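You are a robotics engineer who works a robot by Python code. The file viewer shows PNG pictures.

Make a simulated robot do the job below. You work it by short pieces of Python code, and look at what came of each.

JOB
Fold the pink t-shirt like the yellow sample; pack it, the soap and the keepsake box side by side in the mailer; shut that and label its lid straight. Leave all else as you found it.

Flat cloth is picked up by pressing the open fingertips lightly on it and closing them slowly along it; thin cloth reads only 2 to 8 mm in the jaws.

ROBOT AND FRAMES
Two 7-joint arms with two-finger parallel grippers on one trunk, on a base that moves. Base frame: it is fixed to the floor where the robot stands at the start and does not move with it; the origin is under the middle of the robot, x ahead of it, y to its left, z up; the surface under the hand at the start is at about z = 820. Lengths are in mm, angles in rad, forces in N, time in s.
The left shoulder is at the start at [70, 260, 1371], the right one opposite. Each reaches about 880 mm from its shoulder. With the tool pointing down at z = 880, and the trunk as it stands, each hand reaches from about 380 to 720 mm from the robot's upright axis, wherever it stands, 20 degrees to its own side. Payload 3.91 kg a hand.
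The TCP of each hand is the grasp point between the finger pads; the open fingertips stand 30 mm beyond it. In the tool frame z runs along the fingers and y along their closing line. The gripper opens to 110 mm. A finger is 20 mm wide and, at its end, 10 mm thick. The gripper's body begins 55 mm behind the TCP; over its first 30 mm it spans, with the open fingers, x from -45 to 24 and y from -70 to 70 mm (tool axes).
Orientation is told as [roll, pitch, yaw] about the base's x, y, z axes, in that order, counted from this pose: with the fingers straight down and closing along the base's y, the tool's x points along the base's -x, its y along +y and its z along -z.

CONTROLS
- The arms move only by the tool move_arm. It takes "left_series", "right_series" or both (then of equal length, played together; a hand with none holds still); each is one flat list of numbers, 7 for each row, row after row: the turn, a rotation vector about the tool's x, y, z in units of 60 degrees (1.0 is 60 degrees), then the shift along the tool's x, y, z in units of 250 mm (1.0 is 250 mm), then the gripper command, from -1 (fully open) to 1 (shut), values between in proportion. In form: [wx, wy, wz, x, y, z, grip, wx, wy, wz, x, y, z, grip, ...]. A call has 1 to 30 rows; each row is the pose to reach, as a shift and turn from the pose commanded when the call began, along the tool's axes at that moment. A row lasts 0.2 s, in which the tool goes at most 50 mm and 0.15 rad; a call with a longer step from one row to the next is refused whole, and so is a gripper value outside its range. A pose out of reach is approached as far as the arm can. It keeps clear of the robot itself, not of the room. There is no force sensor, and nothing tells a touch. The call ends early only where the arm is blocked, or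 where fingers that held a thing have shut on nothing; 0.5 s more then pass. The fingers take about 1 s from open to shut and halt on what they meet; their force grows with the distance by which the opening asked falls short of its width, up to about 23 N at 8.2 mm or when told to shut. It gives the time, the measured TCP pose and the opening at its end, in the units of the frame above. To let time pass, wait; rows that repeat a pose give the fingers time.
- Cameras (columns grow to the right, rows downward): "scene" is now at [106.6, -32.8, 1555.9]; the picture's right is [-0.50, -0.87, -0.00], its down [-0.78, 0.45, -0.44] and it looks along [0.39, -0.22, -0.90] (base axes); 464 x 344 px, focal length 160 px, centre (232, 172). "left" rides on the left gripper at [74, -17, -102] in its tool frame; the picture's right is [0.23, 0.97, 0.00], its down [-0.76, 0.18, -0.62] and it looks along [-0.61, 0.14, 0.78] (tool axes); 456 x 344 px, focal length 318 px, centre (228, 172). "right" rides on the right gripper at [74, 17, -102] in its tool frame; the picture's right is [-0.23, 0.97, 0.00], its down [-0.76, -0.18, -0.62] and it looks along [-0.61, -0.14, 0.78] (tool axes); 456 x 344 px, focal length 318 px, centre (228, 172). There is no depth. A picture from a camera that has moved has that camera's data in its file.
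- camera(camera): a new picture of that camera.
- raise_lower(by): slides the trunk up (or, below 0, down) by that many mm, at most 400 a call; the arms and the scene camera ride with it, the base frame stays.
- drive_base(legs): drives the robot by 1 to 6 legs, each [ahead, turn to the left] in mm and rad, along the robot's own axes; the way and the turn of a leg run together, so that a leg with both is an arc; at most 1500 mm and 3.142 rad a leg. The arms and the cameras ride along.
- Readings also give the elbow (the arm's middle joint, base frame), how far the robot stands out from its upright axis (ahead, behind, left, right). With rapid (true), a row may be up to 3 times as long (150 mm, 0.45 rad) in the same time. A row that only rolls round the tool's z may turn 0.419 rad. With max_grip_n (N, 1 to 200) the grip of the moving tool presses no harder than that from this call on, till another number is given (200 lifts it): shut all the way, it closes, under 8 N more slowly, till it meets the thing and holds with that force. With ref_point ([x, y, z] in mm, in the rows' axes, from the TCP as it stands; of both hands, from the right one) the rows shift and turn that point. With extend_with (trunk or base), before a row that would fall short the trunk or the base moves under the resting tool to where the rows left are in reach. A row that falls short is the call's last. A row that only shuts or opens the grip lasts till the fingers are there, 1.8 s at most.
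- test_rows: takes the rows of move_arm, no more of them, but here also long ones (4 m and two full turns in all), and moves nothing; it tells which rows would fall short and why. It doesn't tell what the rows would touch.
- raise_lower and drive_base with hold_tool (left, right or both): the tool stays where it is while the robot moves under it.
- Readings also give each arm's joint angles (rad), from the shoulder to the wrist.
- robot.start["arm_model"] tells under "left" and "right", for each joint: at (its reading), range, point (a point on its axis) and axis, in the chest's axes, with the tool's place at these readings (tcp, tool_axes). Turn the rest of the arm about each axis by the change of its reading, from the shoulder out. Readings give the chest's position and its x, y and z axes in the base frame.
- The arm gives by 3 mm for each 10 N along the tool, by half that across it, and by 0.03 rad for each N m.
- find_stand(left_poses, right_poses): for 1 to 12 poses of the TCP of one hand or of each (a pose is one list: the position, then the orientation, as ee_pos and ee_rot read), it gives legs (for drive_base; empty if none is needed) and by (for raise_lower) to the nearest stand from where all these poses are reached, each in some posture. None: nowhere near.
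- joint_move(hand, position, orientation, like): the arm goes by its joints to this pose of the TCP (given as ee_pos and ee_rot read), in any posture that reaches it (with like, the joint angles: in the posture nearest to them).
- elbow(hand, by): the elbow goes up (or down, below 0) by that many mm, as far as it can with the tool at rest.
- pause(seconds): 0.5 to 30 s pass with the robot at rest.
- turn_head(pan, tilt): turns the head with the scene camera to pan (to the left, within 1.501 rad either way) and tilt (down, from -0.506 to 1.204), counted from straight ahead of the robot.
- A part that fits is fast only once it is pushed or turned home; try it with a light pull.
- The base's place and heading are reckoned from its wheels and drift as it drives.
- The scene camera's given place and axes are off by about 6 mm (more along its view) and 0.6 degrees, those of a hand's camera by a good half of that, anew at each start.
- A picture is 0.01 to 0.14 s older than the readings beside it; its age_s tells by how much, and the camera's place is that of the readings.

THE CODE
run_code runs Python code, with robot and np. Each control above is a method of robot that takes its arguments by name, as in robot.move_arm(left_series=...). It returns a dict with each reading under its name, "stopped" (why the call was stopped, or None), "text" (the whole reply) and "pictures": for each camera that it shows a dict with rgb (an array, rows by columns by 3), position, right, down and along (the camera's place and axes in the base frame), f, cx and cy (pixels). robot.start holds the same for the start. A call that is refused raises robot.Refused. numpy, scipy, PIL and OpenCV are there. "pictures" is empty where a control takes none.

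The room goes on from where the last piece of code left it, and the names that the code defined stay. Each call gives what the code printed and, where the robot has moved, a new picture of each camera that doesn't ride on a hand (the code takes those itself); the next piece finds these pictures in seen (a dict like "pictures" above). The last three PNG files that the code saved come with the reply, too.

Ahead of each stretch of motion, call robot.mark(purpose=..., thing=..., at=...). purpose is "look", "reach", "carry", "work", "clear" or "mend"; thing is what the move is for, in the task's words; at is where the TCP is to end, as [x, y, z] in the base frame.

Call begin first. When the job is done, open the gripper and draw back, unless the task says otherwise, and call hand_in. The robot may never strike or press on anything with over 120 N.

Request:
begin()

```text
The code runs in /workdir/runs/start0.
time: 0.0
left_ee_pos: [316.6, -23.4, 983.0]
left_ee_rot: [0.002, -0.002, 0.0]
left_gripper_width: 110.0
left_joint angles: [1.62, -0.253, -2.121, 1.976, -1.033, -0.169, -2.541]
left_elbow: [430.0, 140.0, 1372.0]
right_ee_pos: [358.9, -439.5, 1061.3]
right_ee_rot: [0.0, 0.0, 0.0]
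right_gripper_width: 110.0
right_joint angles: [-0.857, 2.152, 0.271, 2.238, -0.819, -0.077, 2.538]
right_elbow: [252.0, -572.0, 1489.0]
trunk travel left (down, up): [-881.0, 59.0]
robot x, y, heading: [-3.9, -0.7, 0.006]
stands out: [510.0, 280.0, 330.0, 660.0]
chest position: [0.2, -0.3, 1371.2]
chest axes: [[1.0, 0.0, -0.0001], [0.0, 1.0, 0.0003], [0.0001, -0.0003, 1.0]]
head pan, tilt: [-0.522, 1.11]
at 0 s; pictures: scene
```

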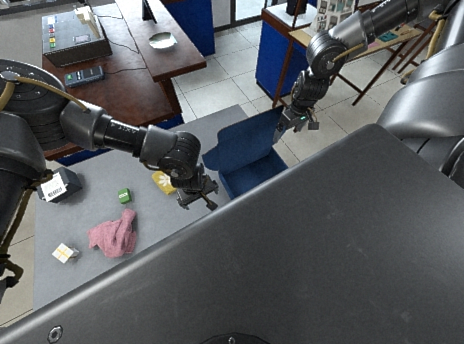

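```python
from PIL import Image
import json
print(robot.start.keys())
print(robot.start['text'])
print(robot.start['arm_model'])
def save(p,name,s=3):
    im=Image.fromarray(p['rgb']); im=im.resize((im.width*s,im.height*s),Image.LANCZOS); im.save(name)
P={}
for c in ['scene','left','right']:
    r=robot.camera(camera=c)
    p=r['pictures'][c]; P[c]=p
    print(c,{k:v for k,v in p.items() if k!='rgb'})
    save(p,c+'.png')
```

```text
dict_keys(['stopped', 'text', 'time', 'left_ee_pos', 'left_ee_rot', 'left_gripper_width', 'left_joint angles', 'left_elbow', 'right_ee_pos', 'right_ee_rot', 'right_gripper_width', 'right_joint angles', 'right_elbow', 'trunk travel left (down, up)', 'robot x, y, heading', 'stands out', 'chest position', 'chest axes', 'head pan, tilt', 'pictures', 'arm_model'])
time: 0.0
left_ee_pos: [316.6, -23.4, 983.0]
left_ee_rot: [0.002, -0.002, 0.0]
left_gripper_width: 110.0
left_joint angles: [1.62, -0.253, -2.121, 1.976, -1.033, -0.169, -2.541]
left_elbow: [430.0, 140.0, 1372.0]
right_ee_pos: [358.9, -439.5, 1061.3]
right_ee_rot: [0.0, 0.0, 0.0]
right_gripper_width: 110.0
right_joint angles: [-0.857, 2.152, 0.271, 2.238, -0.819, -0.077, 2.538]
right_elbow: [252.0, -572.0, 1489.0]
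trunk travel left (down, up): [-881.0, 59.0]
robot x, y, heading: [-3.9, -0.7, 0.006]
stands out: [510.0, 280.0, 330.0, 660.0]
chest position: [0.2, -0.3, 1371.2]
chest axes: [[1.0, 0.0, -0.0001], [0.0, 1.0, 0.0003], [0.0001, -0.0003, 1.0]]
head pan, tilt: [-0.522, 1.11]
{'left': {'at': [1.61914, -0.25307, -2.11988, 1.97606, -1.03236, -0.1686, -2.54172], 'range': [[-1.15192, 2.96706], [-0.40143, 2.56563], [-2.56563, 2.56563], [0.03491, 2.51327], [-1.46608, 1.46608], [-2.00713, 2.00713], [-3.00197, 3.00197]], 'point': [[69.8, 188.1, 0.0], [69.8, 260.5, 0.0], [179.6, 232.1, 5.3], [429.9, 140.1, 1.3], [326.5, -30.3, -121.5], [315.9, -23.0, -198.0], [316.0, -22.9, -253.0]], 'axis': [[0.0, -1.0, 0.0003], [-0.0484, 0.0003, 0.9988], [-0.967, 0.2505, -0.0469], [0.1719, 0.5051, -0.8458], [-0.8144, 0.5559, 0.1665], [0.5639, 0.8258, 0.0015], [-0.0019, -0.0005, 1.0]], 'slides': [False, False, False, False, False, False, False], 'tcp': [316.3, -22.9, -388.0], 'tool_axes': [[-1.0, -0.0007, -0.0019], [-0.0007, 1.0, 0.0005], [0.0019, 0.0005, -1.0]]}, 'right': {'at': [-0.85783, 2.15234, 0.27018, 2.23681, -0.81926, -0.07749, 2.53788], 'range': [[-1.15192, 2.96706], [-0.40143, 2.56563], [-2.56563, 2.56563], [0.03491, 2.51327], [-1.46608, 1.46608], [-2.00713, 2.00713], [-3.00197, 3.00197]], 'point': [[69.8, -187.4, 0.1], [69.8, -259.8, 0.2], [117.0, -354.6, 41.0], [251.8, -571.4, 118.1], [363.5, -442.4, -42.2], [358.5, -439.0, -119.5], [358.5, -439.0, -174.5]], 'axis': [[0.0, -1.0, 0.0003], [-0.6542, 0.0002, 0.7563], [0.4154, -0.8356, 0.3596], [0.4344, 0.5295, 0.7286], [0.8204, -0.5664, -0.0775], [0.5682, 0.8229, 0.0003], [0.0001, 0.0003, -1.0]], 'slides': [False, False, False, False, False, False, False], 'tcp': [358.6, -439.0, -309.5], 'tool_axes': [[-1.0, 0.0006, -0.0001], [0.0006, 1.0,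 0.0003], [0.0001, 0.0003, -1.0]]}}
scene {'position': array([ 106.6,  -32.8, 1555.9]), 'right': array([-4.987e-01, -8.668e-01, -1.000e-04]), 'down': array([-0.7763,  0.4467, -0.4448]), 'along': array([ 0.3856, -0.2217, -0.8956]), 'f': 159.5, 'cx': 232.0, 'cy': 172.0, 'age_s': 0.05}
left {'position': array([ 242.6,  -40. , 1084.7]), 'right': array([-2.291e-01,  9.734e-01,  1.000e-04]), 'down': array([0.7599, 0.1789, 0.6248]), 'along': array([ 0.6083,  0.1433, -0.7807]), 'f': 318.3, 'cx': 228.0, 'cy': 172.0, 'age_s': 0.043}
right {'position': array([ 284.7, -422.3, 1162.3]), 'right': array([2.265e-01, 9.740e-01, 5.000e-04]), 'down': array([ 0.7615, -0.1774,  0.6233]), 'along': array([ 0.6072, -0.1407, -0.782 ]), 'f': 318.3, 'cx': 228.0, 'cy': 172.0, 'age_s': 0.038}
at 0 s; pictures: scene.png, left.png, right.png
```

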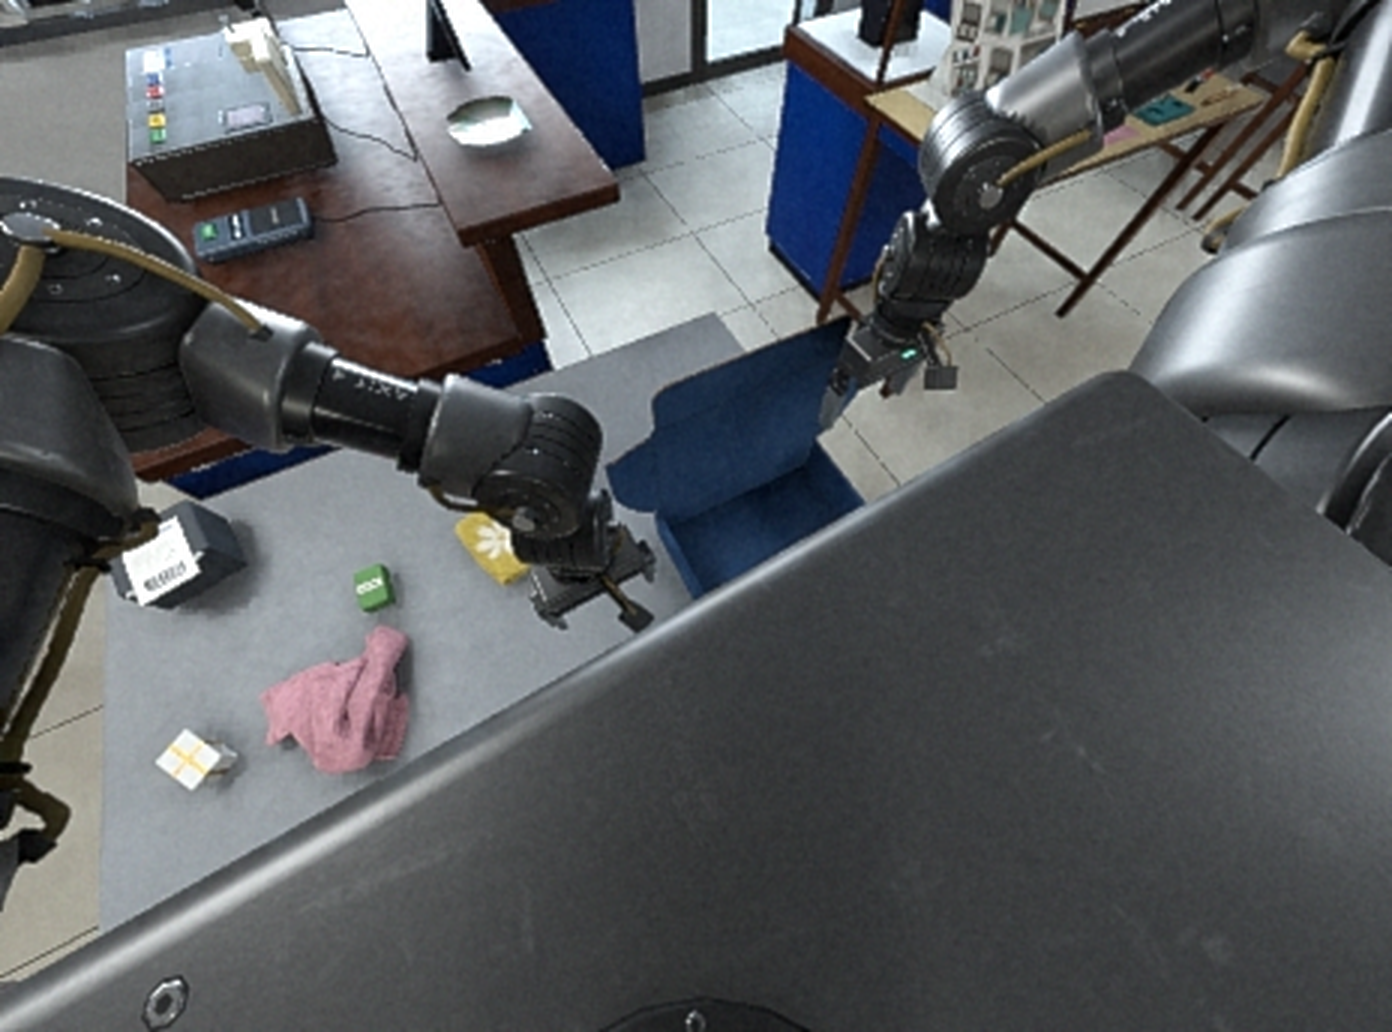

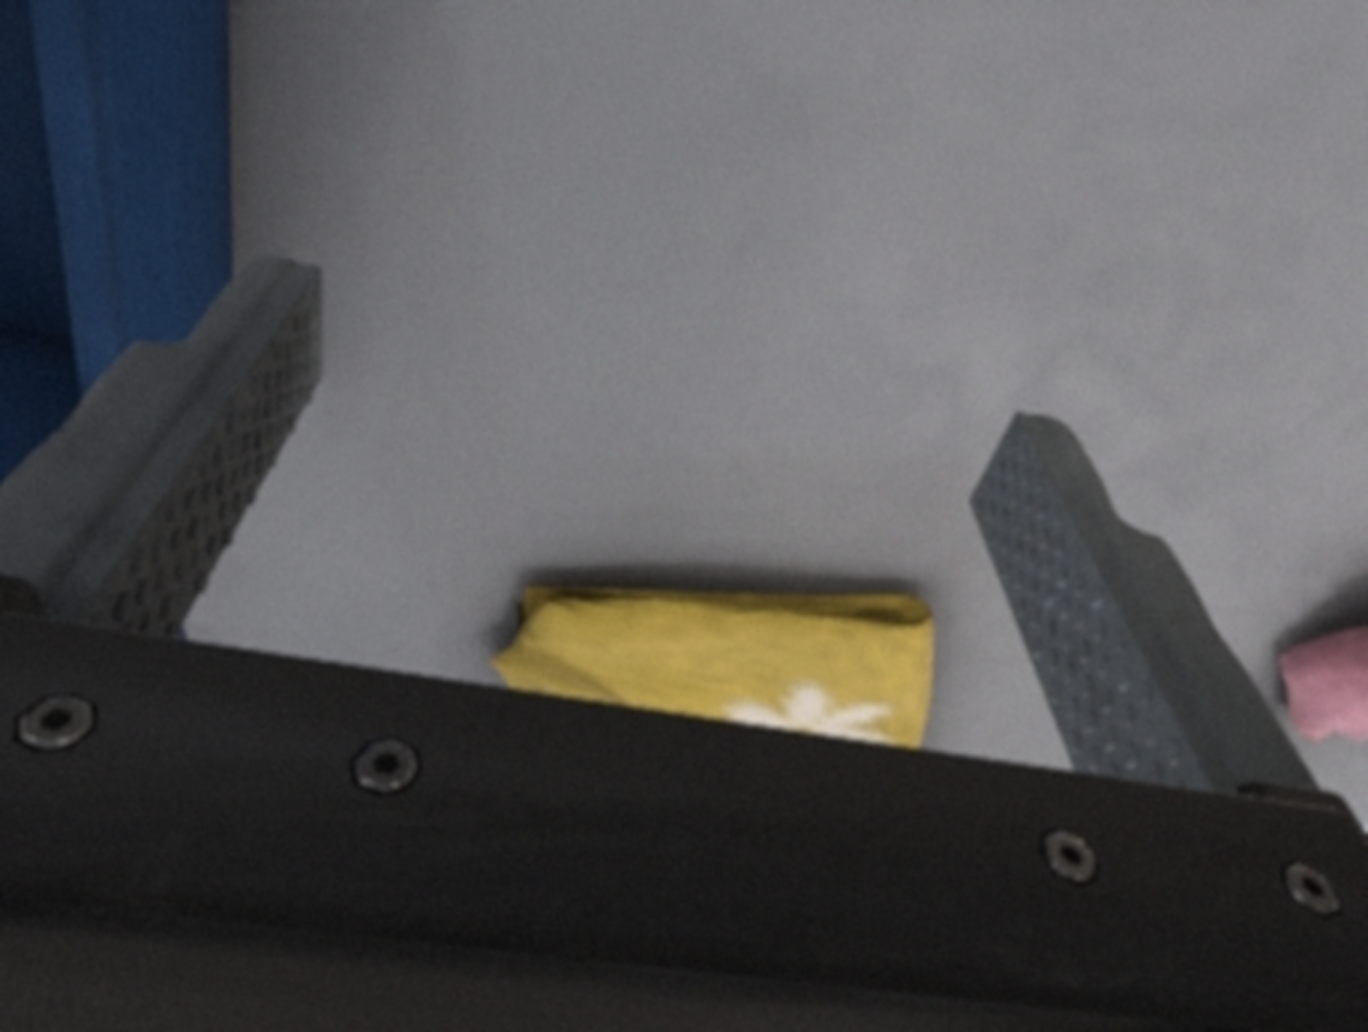

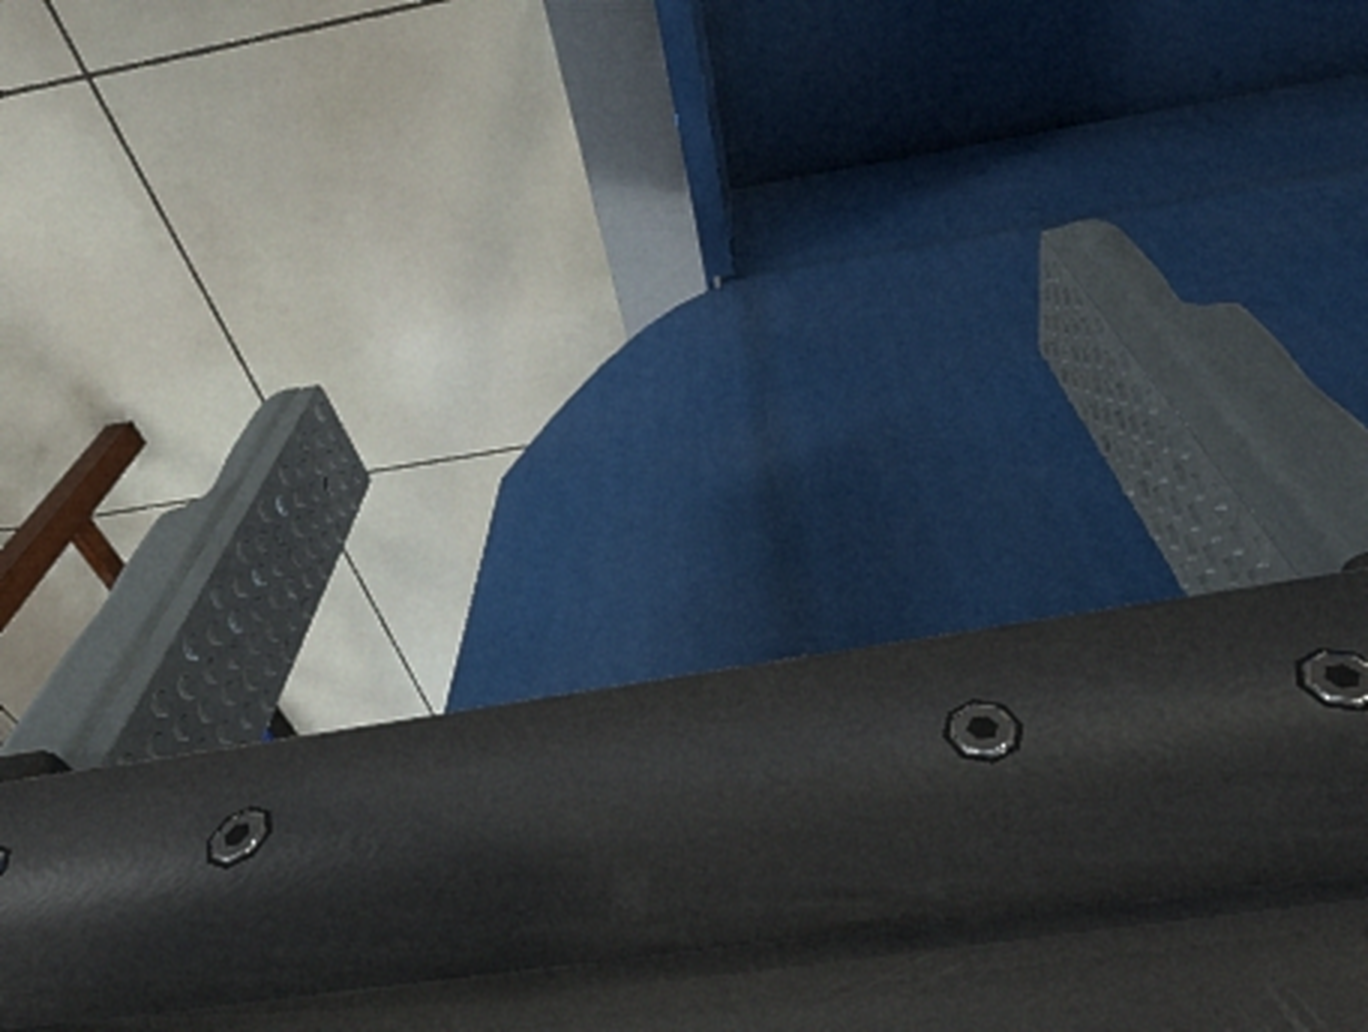

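```python
import cv2
from scipy.spatial.transform import Rotation as Rot
def ray(p,u,v):
    d=p['along']+p['right']*(u-p['cx'])/p['f']+p['down']*(v-p['cy'])/p['f']
    return d/np.linalg.norm(d)
def hit(p,u,v,z=820):
    d=ray(p,u,v); t=(z-p['position'][2])/d[2]; return p['position']+t*d
def proj(p,X):
    X=np.asarray(X,float)-p['position']
    w=X@p['along']
    return np.stack([p['cx']+p['f']*(X@p['right'])/w,p['cy']+p['f']*(X@p['down'])/w],-1)
def ortho(p,x0,x1,y0,y1,z=820,s=1.5,grid=50,name=None):
    # top view: up = +x, left = +y
    xs=np.arange(x1,x0,-1/s); ys=np.arange(y1,y0,-1/s)
    Y,X=np.meshgrid(ys,xs)
    Pn=np.stack([X,Y,np.full_like(X,z)],-1)
    uv=proj(p,Pn).astype(np.float32)
    im=cv2.remap(p['rgb'],uv[...,0]-0.0,uv[...,1]-0.0,cv2.INTER_CUBIC)
    im=np.ascontiguousarray(im)
    if grid:
        ov=im.copy()
        for x in np.arange(np.ceil(x0/grid)*grid,x1,grid):
            r=int((x1-x)*s); cv2.line(ov,(0,r),(im.shape[1],r),(255,255,0),1)
        for y in np.arange(np.ceil(y0/grid)*grid,y1,grid):
            c=int((y1-y)*s); cv2.line(ov,(c,0),(c,im.shape[0]),(255,255,0),1)
        im=cv2.addWeighted(ov,0.25,im,0.75,0)
        for x in np.arange(np.ceil(x0/grid)*grid,x1,grid):
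            r=int((x1-x)*s); cv2.putText(im,str(int(x)),(2,r-2),0,0.4,(255,255,0),1)
        for y in np.arange(np.ceil(y0/grid)*grid,y1,grid):
            c=int((y1-y)*s); cv2.putText(im,str(int(y)),(c+2,12),0,0.4,(255,255,0),1)
    if name: Image.fromarray(im).save(name)
    return im
ortho(P['scene'],150,950,-650,800,s=1.0,name='o.png');
```

```text
at 0 s; pictures: o.png
```

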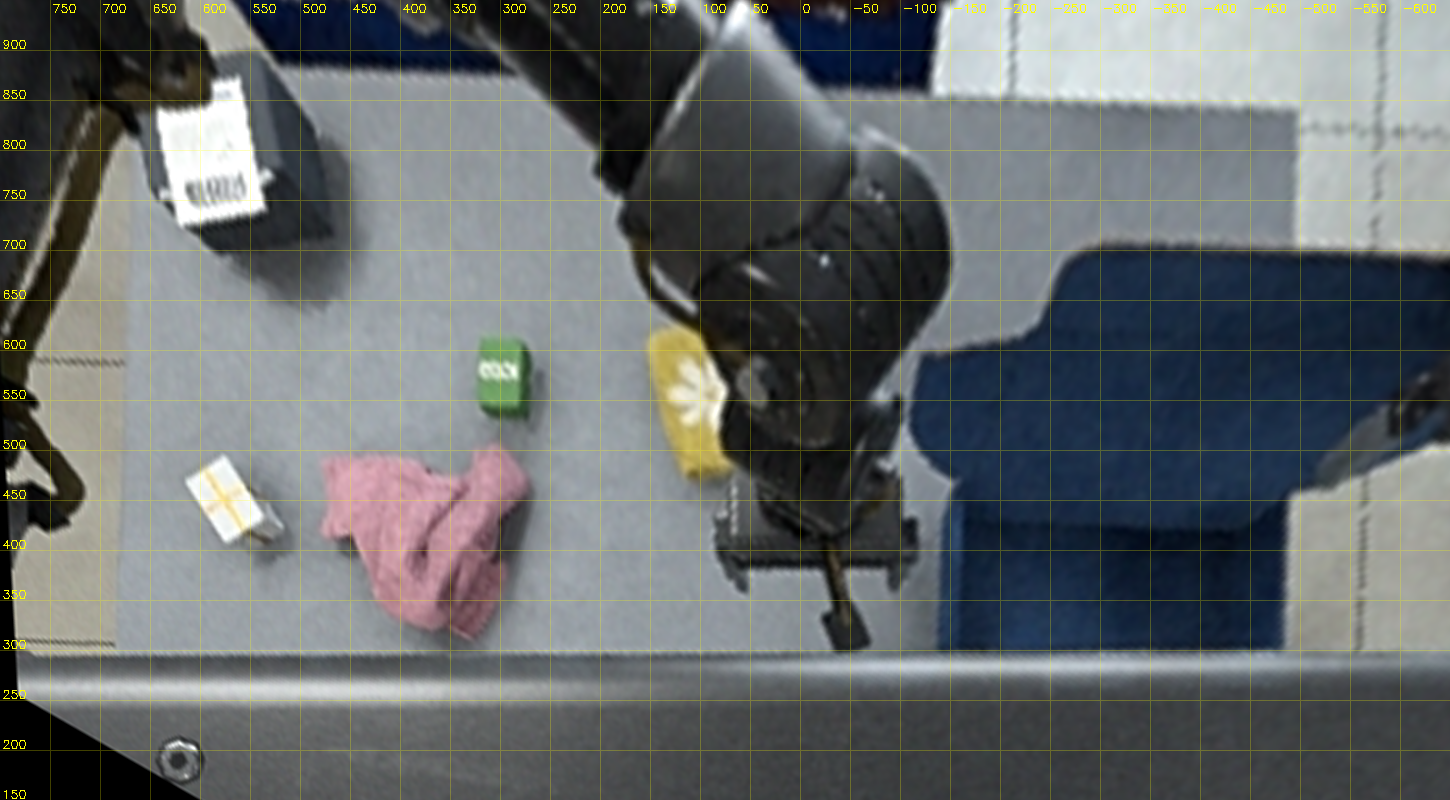

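```python
from scipy.spatial.transform import Slerp
R0=np.diag([-1.,1,-1])
def RM(rpy): return Rot.from_euler('xyz',rpy).as_matrix()@R0
def RPY(R): return Rot.from_matrix(R@R0.T).as_euler('xyz')
S={'last':robot.start}
CMD={h:[np.array(robot.start[h+'_ee_pos'],float),RM(robot.start[h+'_ee_rot']),110.] for h in ['left','right']}
def sync(h=None):
    for k in ([h] if h else ['left','right']):
        CMD[k][0]=np.array(S['last'][k+'_ee_pos'],float); CMD[k][1]=RM(S['last'][k+'_ee_rot'])
def rep(r,full=False):
    S['last']=r
    if full or r['stopped']: print(r['text'])
    else:
        print('t',r['time'],'| L',r['left_ee_pos'],r['left_ee_rot'],r['left_gripper_width'],'| R',r['right_ee_pos'],r['right_ee_rot'],r['right_gripper_width'])
def mkrows(h,poses):
    p0,Rr,_=CMD[h]; out=[]
    for p,R,w in poses:
        rv=Rot.from_matrix(Rr.T@R).as_rotvec()/(np.pi/3)
        d=Rr.T@(np.asarray(p,float)-p0)/250
        out+=list(rv)+list(d)+[float(np.clip(1-2*w/110,-1,1))]
    return [float(x) for x in out]
def asR(o): 
    o=np.asarray(o,float); return o if o.shape==(3,3) else RM(o)
def plan(h,wps,v=40,wv=0.12,n=None,start=None,smooth=0,ease=True):
    """wps: list of (pos, rpy or R or None, width or None). returns list of poses"""
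    st=start or CMD[h]
    K=[(np.array(st[0],float),asR(st[1]),st[2])]
    for p,o,w in wps:
        K.append((K[-1][0] if p is None else np.array(p,float),K[-1][1] if o is None else asR(o),K[-1][2] if w is None else w))
    T=[0]
    for a,b in zip(K[:-1],K[1:]):
        T.append(T[-1]+max(np.linalg.norm(b[0]-a[0])/v,Rot.from_matrix(a[1].T@b[1]).magnitude()/wv,1e-3))
    T=np.array(T); tot=T[-1]
    sl=Slerp(T,Rot.from_matrix([k[1] for k in K]))
    PP=np.array([k[0] for k in K]); W=np.array([k[2] for k in K])
    if n is None: n=max(1,int(np.ceil(tot+(1 if ease and tot>2 else 0))))
    u=np.arange(1,n+1)/n
    if ease and n>3:
        vel=np.ones(n); vel[0]=vel[-1]=0.5
        u=np.cumsum(vel)/vel.sum()
    out=[]
    for t in u*tot:
        t=min(t,tot)
        if smooth>0:
            hw=min(smooth,t,tot-t); tt=np.linspace(t-hw,t+hw,9)
        else: tt=np.array([t])
        p=np.array([np.interp(tt,T,PP[:,i]).mean() for i in range(3)])
        out.append((p,sl(t).as_matrix(),float(np.interp(t,T,W))))
    return out
def run(left=None,right=None,**kw):
    n=max(len(left or []),len(right or []))
    if left: left=list(left)+[left[-1]]*(n-len(left))
    if right: right=list(right)+[right[-1]]*(n-len(right))
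    for i in range(0,n,30):
        a={}
        if left: a['left_series']=mkrows('left',left[i:i+30])
        if right: a['right_series']=mkrows('right',right[i:i+30])
        r=robot.move_arm(**a,**kw)
        for h,ps in (('left',left),('right',right)):
            if ps:
                q=ps[i:i+30][-1]; CMD[h]=[np.array(q[0],float),q[1],q[2]]
        rep(r)
        if r['stopped']:
            sync(); break
    return r
def test(left=None,right=None):
    a={}
    def sub(ps):
        if len(ps)<=30: return ps
        idx=np.linspace(0,len(ps)-1,30).round().astype(int); return [ps[i] for i in idx]
    n=max(len(left or []),len(right or []))
    if left: a['left_series']=mkrows('left',sub(list(left)+[left[-1]]*(n-len(left))))
    if right: a['right_series']=mkrows('right',sub(list(right)+[right[-1]]*(n-len(right))))
    r=robot.test_rows(**a); print(r['text']); return r
PIC={}
def cam(c,key=None,s=3,name=None):
    p=robot.camera(camera=c)['pictures'][c]
    if key: PIC[key]=p
    if s: save(p,name or (c+'.png'),s)
    return p
PIC['s0']=P['scene'];PIC['l0']=P['left'];PIC['r0']=P['right']
L=plan('left',[([410,90,1010],[0,0,0],110)])
test(left=L)
robot.mark(purpose='look',thing='yellow sample',at=[410,90,1010])
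run(left=L)
r=robot.turn_head(pan=0.1,tilt=1.2); rep(r,True)
cam('left','l1'); cam('scene','s1');
```

```text
every row is in reach
t 1.6 | L [409.8, 90.1, 1009.8] [0.0, 0.0, 0.0] 110.0 | R [359.1, -439.6, 1061.1] [0.002, 0.0, 0.0] 110.0
time: 3.0
left_ee_pos: [409.7, 89.6, 1009.8]
left_ee_rot: [0.002, -0.002, 0.0]
left_gripper_width: 110.0
left_joint angles: [1.721, 0.113, -2.178, 2.012, -0.972, -0.103, -2.89]
left_elbow: [447.0, 278.0, 1410.0]
right_ee_pos: [359.1, -439.8, 1061.0]
right_ee_rot: [0.002, 0.0, 0.0]
right_gripper_width: 110.0
right_joint angles: [-0.859, 2.152, 0.271, 2.236, -0.819, -0.077, 2.536]
right_elbow: [252.0, -572.0, 1489.0]
trunk travel left (down, up): [-881.0, 59.0]
robot x, y, heading: [-3.9, -0.7, 0.006]
stands out: [510.0, 280.0, 360.0, 660.0]
chest position: [0.2, -0.4, 1371.2]
chest axes: [[1.0, 0.0, -0.0002], [0.0, 1.0, 0.0003], [0.0002, -0.0003, 1.0]]
head pan, tilt: [0.098, 1.199]
at 3 s; pictures: scene, left.png, scene.png
```

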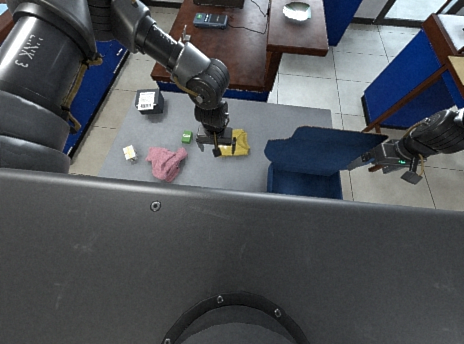

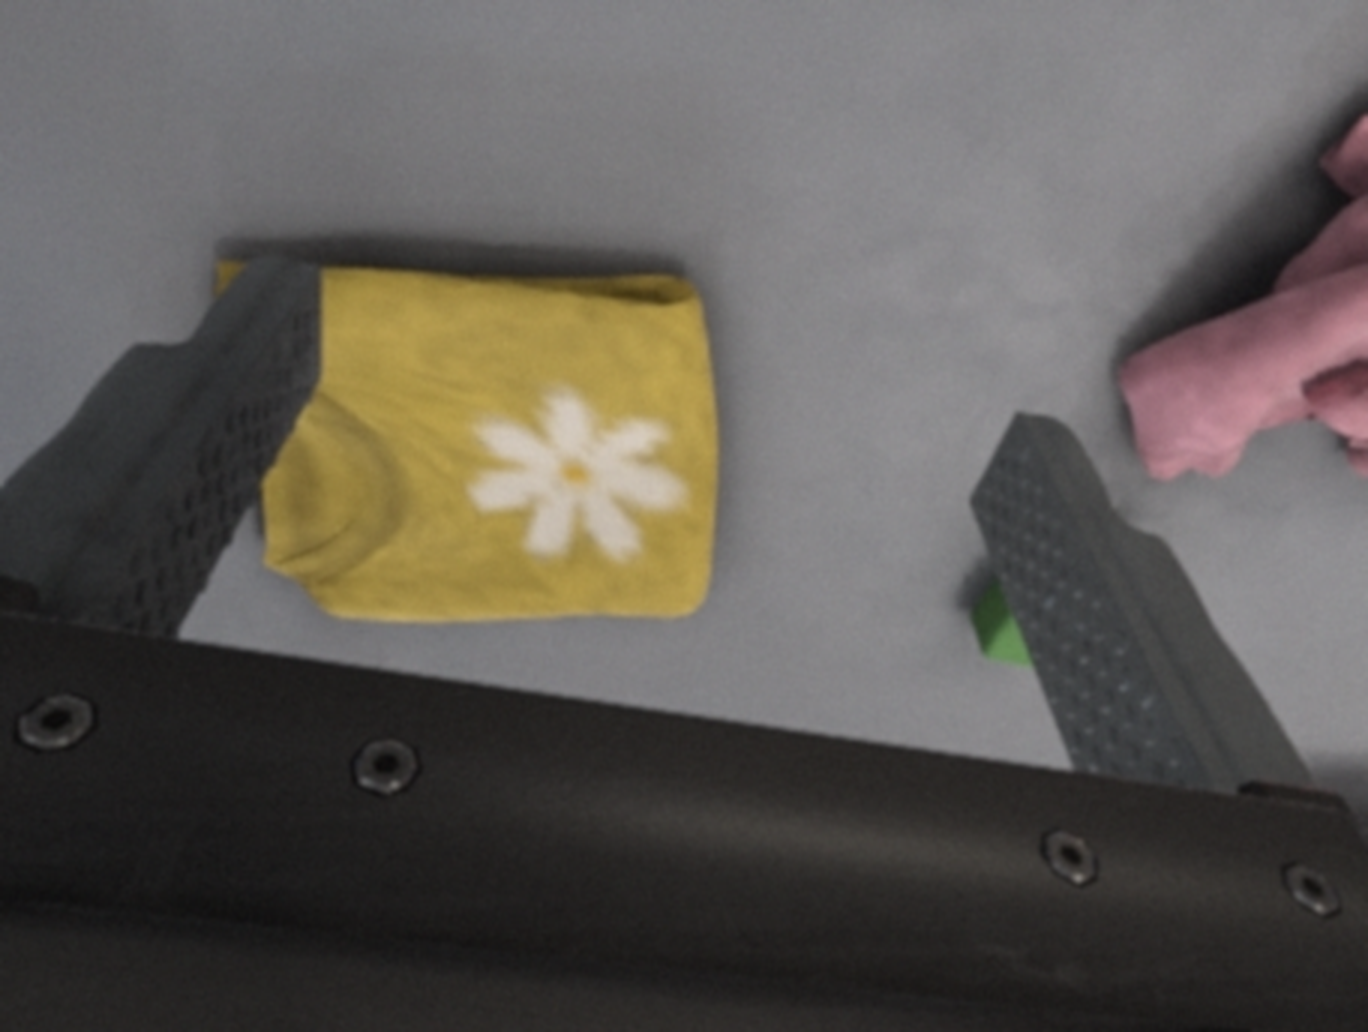

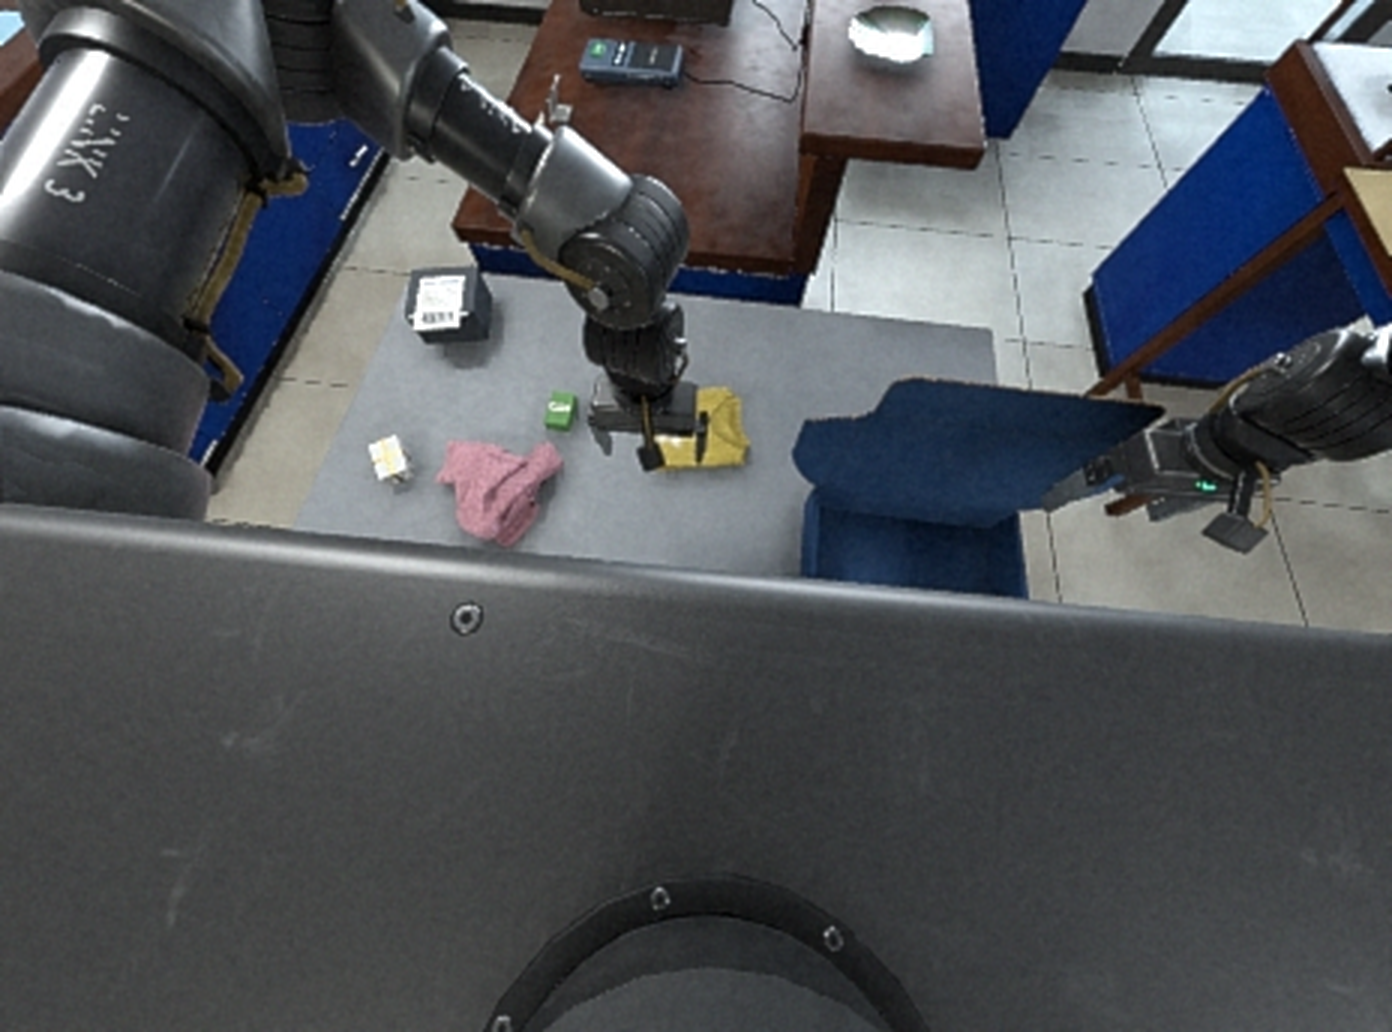

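```python
ortho(PIC['l1'],400,700,-50,400,z=830,s=3,grid=25,name='o.png');
ortho(PIC['l0'],300,600,-200,300,z=830,s=2.5,grid=25,name='o2.png');
ortho(PIC['s1'],250,900,-550,700,z=820,s=1.2,name='o3.png');
```

```text
at 3 s; pictures: o.png, o2.png, o3.png
```

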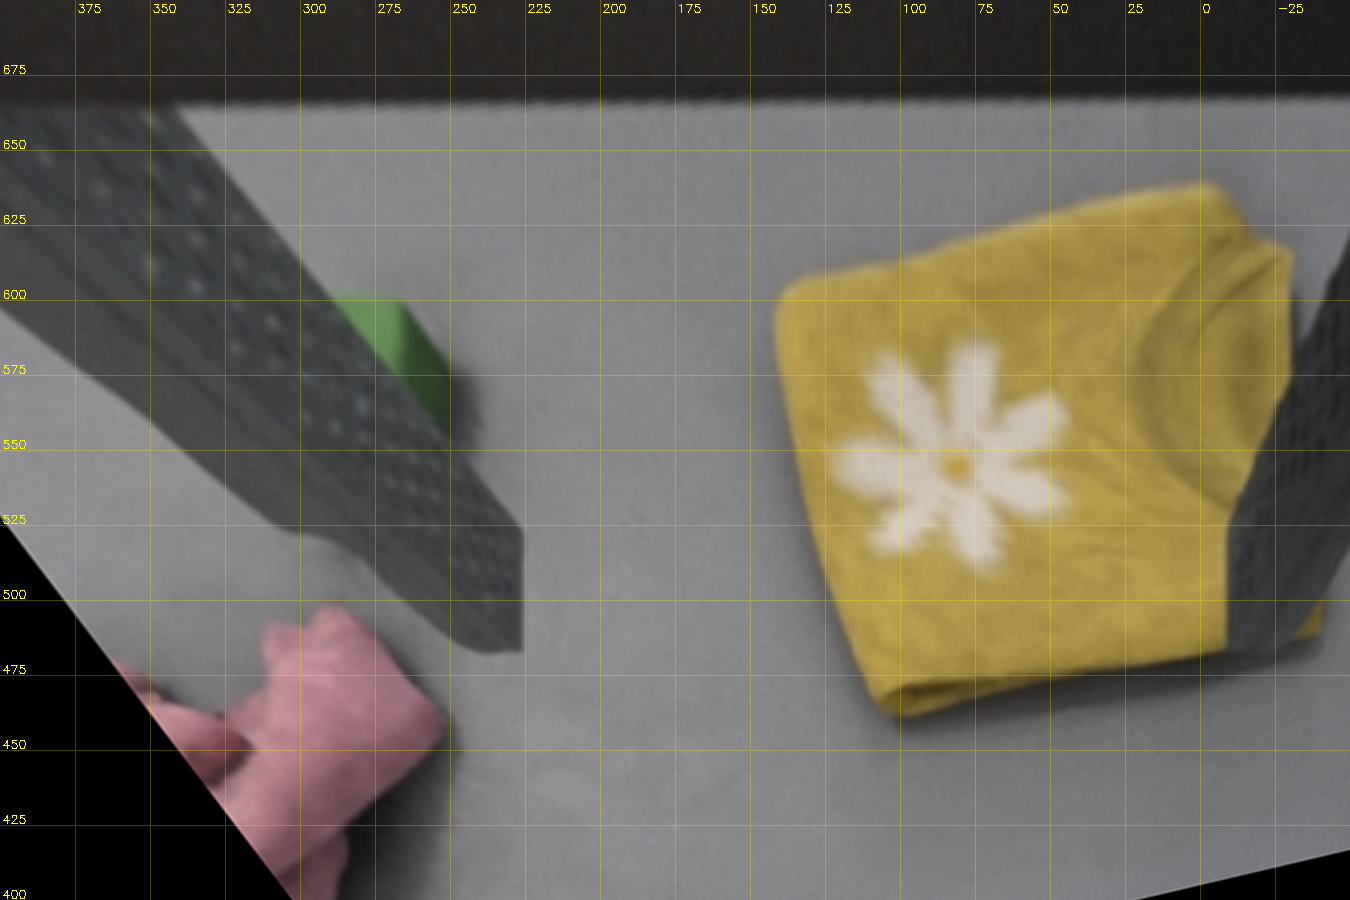

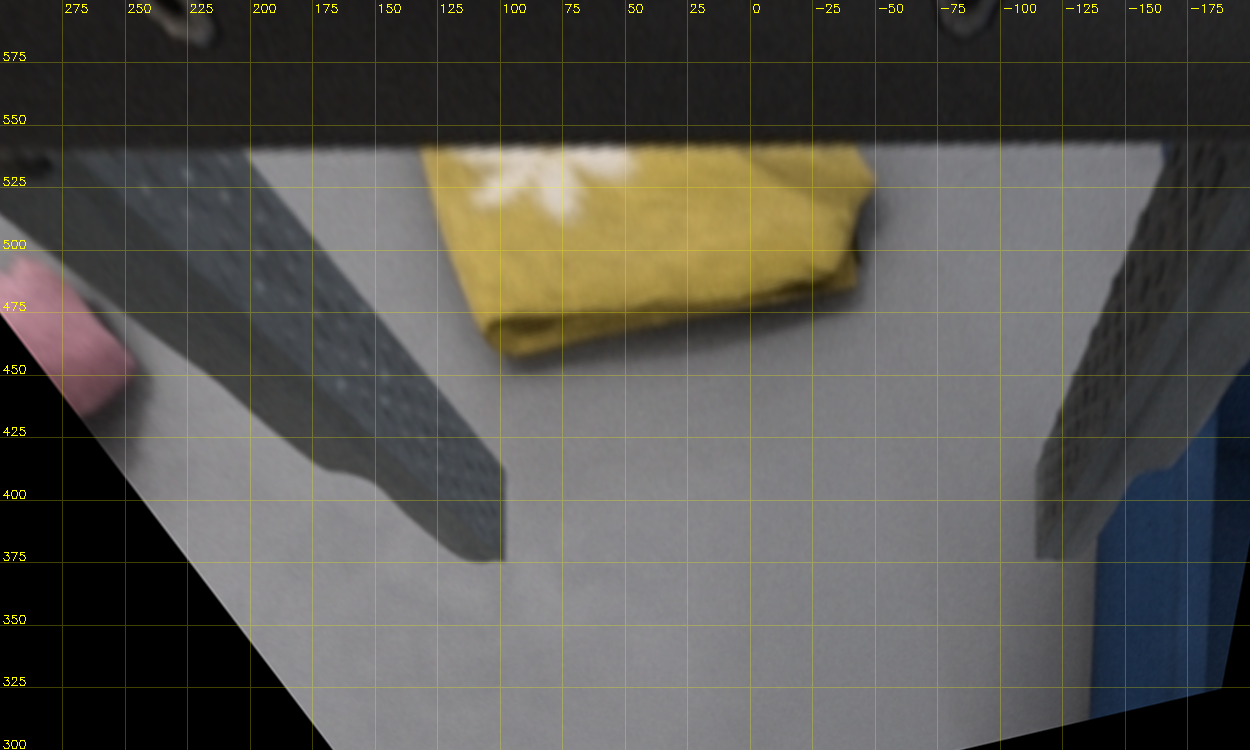

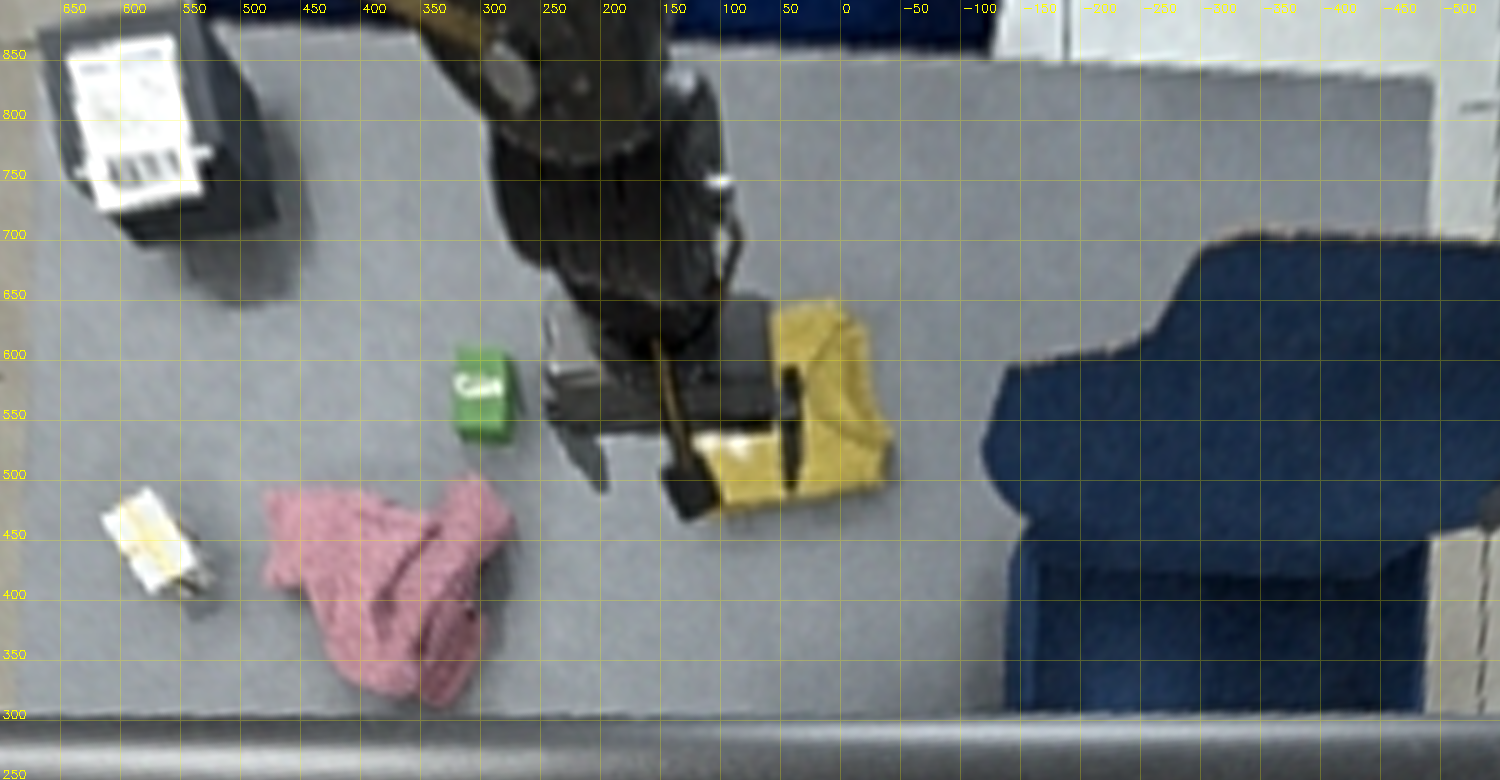

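```python
p=PIC['s1']
for uv in [(205,490),(390,150),(1085,290),(1110,385),(1160,375),(1110,510)]:
    print(uv,hit(p,uv[0]/3,uv[1]/3,0).round())
for uv in [(292,530),(410,275),(992,330),(1000,380)]:
    print('table',hit(p,uv[0]/3,uv[1]/3,820).round())
for tgt in [[300,260,850],[330,100,850],[280,300,850],[250,400,850],[680,260,850],[650,0,850],[500,-100,850],[400,-200,850]]:
    print(tgt); 
    try: test(left=[(np.array(tgt,float),RM([0,0,0]),110)])
    except Exception as e: print(e)
```

```text
(205, 490) [ 636. 1811.    0.]
(390, 150) [2495. 1763.    0.]
(1085, 290) [ 1898. -1483.     0.]
(1110, 385) [ 1410. -1484.     0.]
(1160, 375) [ 1478. -1690.     0.]
(1110, 510) [  872. -1372.     0.]
table [303. 682. 820.]
table [858. 665. 820.]
table [ 830. -497.  820.]
table [ 713. -497.  820.]
[300, 260, 850]
left hand would fall short: row 1 (row 1: joint 3, 7 at its end (1 is at the shoulder); short by 98.0 mm and 0.017 rad; another posture of the arm reaches the last pose; with extend_with the robot looks for a place from which the rows are in reach)
[330, 100, 850]
every row is in reach
[280, 300, 850]
left hand would fall short: row 1 (row 1: joint 3, 7 at its end (1 is at the shoulder); short by 136.0 mm and 0.0 rad; another posture of the arm reaches the last pose; with extend_with the robot looks for a place from which the rows are in reach)
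[250, 400, 850]
left hand would fall short: row 1 (row 1: joint 3, 7 at its end (1 is at the shoulder); short by 238.0 mm and 0.0 rad; another posture of the arm reaches the last pose; with extend_with the robot looks for a place from which the rows are in reach)
[680, 260, 850]
left hand would fall short: row 1 (row 1: joint 3, 7 at its end (1 is at the shoulder); short by 285.0 mm and 0.0 rad; the last pose is in reach with the trunk moved by -150.0 mm; with extend_with the robot looks for a place from which the rows are in reach)
[650, 0, 850]
left hand would fall short: row 1 (row 1: joint 3, 7 at its end (1 is at the shoulder); short by 180.0 mm and 0.0 rad; the last pose is in reach with the trunk moved by -100.0 mm; with extend_with the robot looks for a place from which the rows are in reach)
[500, -100, 850]
left hand would fall short: row 1 (row 1: joint 2, 3, 7 at its end (1 is at the shoulder); short by 46.0 mm and 0.0 rad; the last pose is in reach with the trunk moved by -50.0 mm; with extend_with the robot looks for a place from which the rows are in reach)
[400, -200, 850]
left hand would fall short: row 1 (row 1: joint 2, 7 at its end (1 is at the shoulder); short by 97.0 mm and 0.0 rad; no clear posture reaches the last pose from here; it does with the tool turned by [-0.524, 0.0, 0.0] rad about the base axes; with extend_with the robot looks for a place from which the rows are in reach)
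at 3 s; pictures: scene
```

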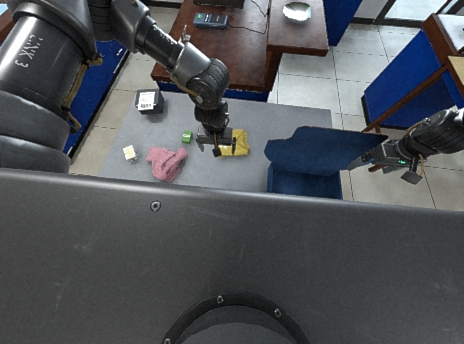

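```python
AM=robot.start['arm_model']
def fk(h,q,full=False):
    m=AM[h]; R=np.eye(3); t=np.zeros(3); pts=[];axs=[]
    for i in range(7):
        a=np.array(m['axis'][i]); a=a/np.linalg.norm(a); p=np.array(m['point'][i])
        pts.append(R@p+t); axs.append(R@a)
        Ri=Rot.from_rotvec(a*(q[i]-m['at'][i])).as_matrix()
        t=R@(p-Ri@p)+t; R=R@Ri
    P_=R@np.array(m['tcp'])+t; Rt=R@np.array(m['tool_axes']).T
    return (P_,Rt,np.array(pts),np.array(axs)) if full else (P_,Rt)
def chest():
    r=S['last']; return np.array(r['chest position'],float),np.array(r['chest axes'],float).T
def ik(h,p,R,q0,ch=None,it=80,center=0.0):
    c,A=ch or chest(); pl=A.T@(np.array(p,float)-c); Rl=A.T@asR(R)
    rg=np.array(AM[h]['range']); q=np.array(q0,float); mid=rg.mean(1); hw=(rg[:,1]-rg[:,0])/2
    for k in range(it):
        P_,Rt,pts,axs=fk(h,q,True)
        e=np.r_[(pl-P_)/300,Rot.from_matrix(Rl@Rt.T).as_rotvec()]
        J=np.vstack([np.cross(axs,P_-pts).T/300,axs.T])
        free=np.ones(7)
        for _ in range(3):
            Jf=J*free; Ji=Jf.T@np.linalg.inv(Jf@Jf.T+1e-4*np.eye(6))
            dq=Ji@e
            if center and k<it-8: dq+=free*((np.eye(7)-Ji@Jf)@(-center*((q-mid)/hw)**5))
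            bad=((q+dq<rg[:,0]+0.02)&(dq<0)&(q<rg[:,0]+0.03))|((q+dq>rg[:,1]-0.02)&(dq>0)&(q>rg[:,1]-0.03))
            if not bad.any(): break
            free[bad]=0
        dq*=min(1,0.3/(np.abs(dq).max()+1e-9)); q=np.clip(q+dq,rg[:,0]+0.02,rg[:,1]-0.02)
        if np.abs(dq).max()<1e-4: break
    P_,Rt,pts,axs=fk(h,q,True)
    return q,np.linalg.norm(pl-P_),Rot.from_matrix(Rl@Rt.T).magnitude(),(A@pts[3]+c)
for h in ['left','right']:
    q=S['last'][h+'_joint angles']; print(fk(h,q)[0]+chest()[0])
ch=(np.array([0,0,1300.]),np.eye(3))
for h,sg in (('left',1),('right',-1)):
  for tgt in [[350,150*sg,850],[500,150*sg,850],[650,150*sg,850],[500,-50*sg,850],[500,350*sg,850],[500,150*sg,1200]]:
    q,e,er,el=ik(h,tgt,[0,0,2.0],np.r_[S['last'][h+'_joint angles'][:6],0],ch,center=0.3)
    sgn=1 if h=='left' else -1
    print(h,tgt,q.round(2),round(e,1),round(er,2),el.round(),'yaw range',np.round(sorted([2+sgn*(-3-q[6]),2+sgn*(3-q[6])]),2))
```

```text
[ 409.75783092   89.1998678  1009.9565389 ]
[ 358.8809926  -439.31828796 1061.45825794]
left [350, 150, 850] [ 1.34  0.33 -2.04  2.08 -1.19 -0.45 -1.  ] 0.0 0.0 [ 424.  357. 1201.] yaw range [0. 6.]
left [500, 150, 850] [ 1.36  0.31 -1.92  1.54 -1.15 -0.18 -1.49] 0.0 0.0 [ 429.  350. 1214.] yaw range [0.49 6.49]
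left [650, 150, 850] [ 1.36 -0.05 -2.13  0.52 -1.09  0.35 -2.  ] 0.0 0.0 [ 434.  215. 1204.] yaw range [1. 7.]
left [500, -50, 850] [ 1.32 -0.21 -1.89  1.04 -1.22 -0.08 -1.44] 0.0 0.0 [ 420.  153. 1200.] yaw range [0.44 6.44]
left [500, 350, 850] [ 1.32  0.76 -1.84  1.57 -1.13 -0.18 -1.92] 0.0 0.0 [ 353.  500. 1219.] yaw range [0.92 6.92]
left [500, 150, 1200] [ 2.23  0.32 -2.03  1.84 -1.19  0.54 -1.24] 0.0 0.0 [ 369.  354. 1515.] yaw range [0.24 6.24]
right [350, -150, 850] [-1.13  2.55  0.56  2.43 -0.61 -0.3   1.04] 168.5 0.17 [ 373. -459. 1413.] yaw range [0.04 6.04]
right [500, -150, 850] [-1.13  2.55  0.43  2.04 -0.34 -0.01  0.75] 170.0 0.29 [ 372. -462. 1411.] yaw range [-0.25  5.75]
right [650, -150, 850] [-1.13  2.55  0.48  1.82 -0.35  0.11  0.69] 216.9 0.35 [ 372. -460. 1412.] yaw range [-0.31  5.69]
right [500, 50, 850] [-1.13  2.55  0.64  2.12 -0.36 -0.02  0.86] 288.0 0.46 [ 373. -457. 1415.] yaw range [-0.14  5.86]
right [500, -350, 850] [-1.13  2.55  0.22  1.92 -0.35  0.02  0.66] 93.0 0.1 [ 370. -467. 1407.] yaw range [-0.34  5.66]
right [500, -150, 1200] [-1.13  2.55  1.51  1.99 -1.45  0.38  1.01] 47.9 0.14 [ 370. -446. 1439.] yaw range [0.01 6.01]
at 3 s; pictures: none, as the robot has not moved
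```

```python
robot.mark(purpose='reach',thing='pink t-shirt',at=[160,90,1010])
r=robot.drive_base(legs=[[-260,0]]); rep(r,True); sync()
cam('left','l2'); cam('right','r2'); cam('scene','s2');
```

```text
time: 5.5
left_ee_pos: [149.0, 90.1, 1009.3]
left_ee_rot: [0.002, 0.0, 0.002]
left_gripper_width: 110.0
left_joint angles: [1.721, 0.113, -2.178, 2.012, -0.972, -0.103, -2.89]
left_elbow: [186.0, 278.0, 1410.0]
right_ee_pos: [98.5, -439.4, 1060.7]
right_ee_rot: [0.002, 0.002, 0.0]
right_gripper_width: 110.0
right_joint angles: [-0.859, 2.152, 0.271, 2.236, -0.819, -0.077, 2.536]
right_elbow: [-9.0, -572.0, 1489.0]
trunk travel left (down, up): [-881.0, 59.0]
robot x, y, heading: [-261.6, 0.0, -0.003]
stands out: [510.0, 280.0, 360.0, 660.0]
chest position: [-260.1, 0.0, 1371.1]
chest axes: [[1.0, 0.0002, -0.0012], [-0.0002, 1.0, 0.0002], [0.0012, -0.0002, 1.0]]
head pan, tilt: [0.098, 1.199]
at 6 s; pictures: scene, left.png, right.png, scene.png
```

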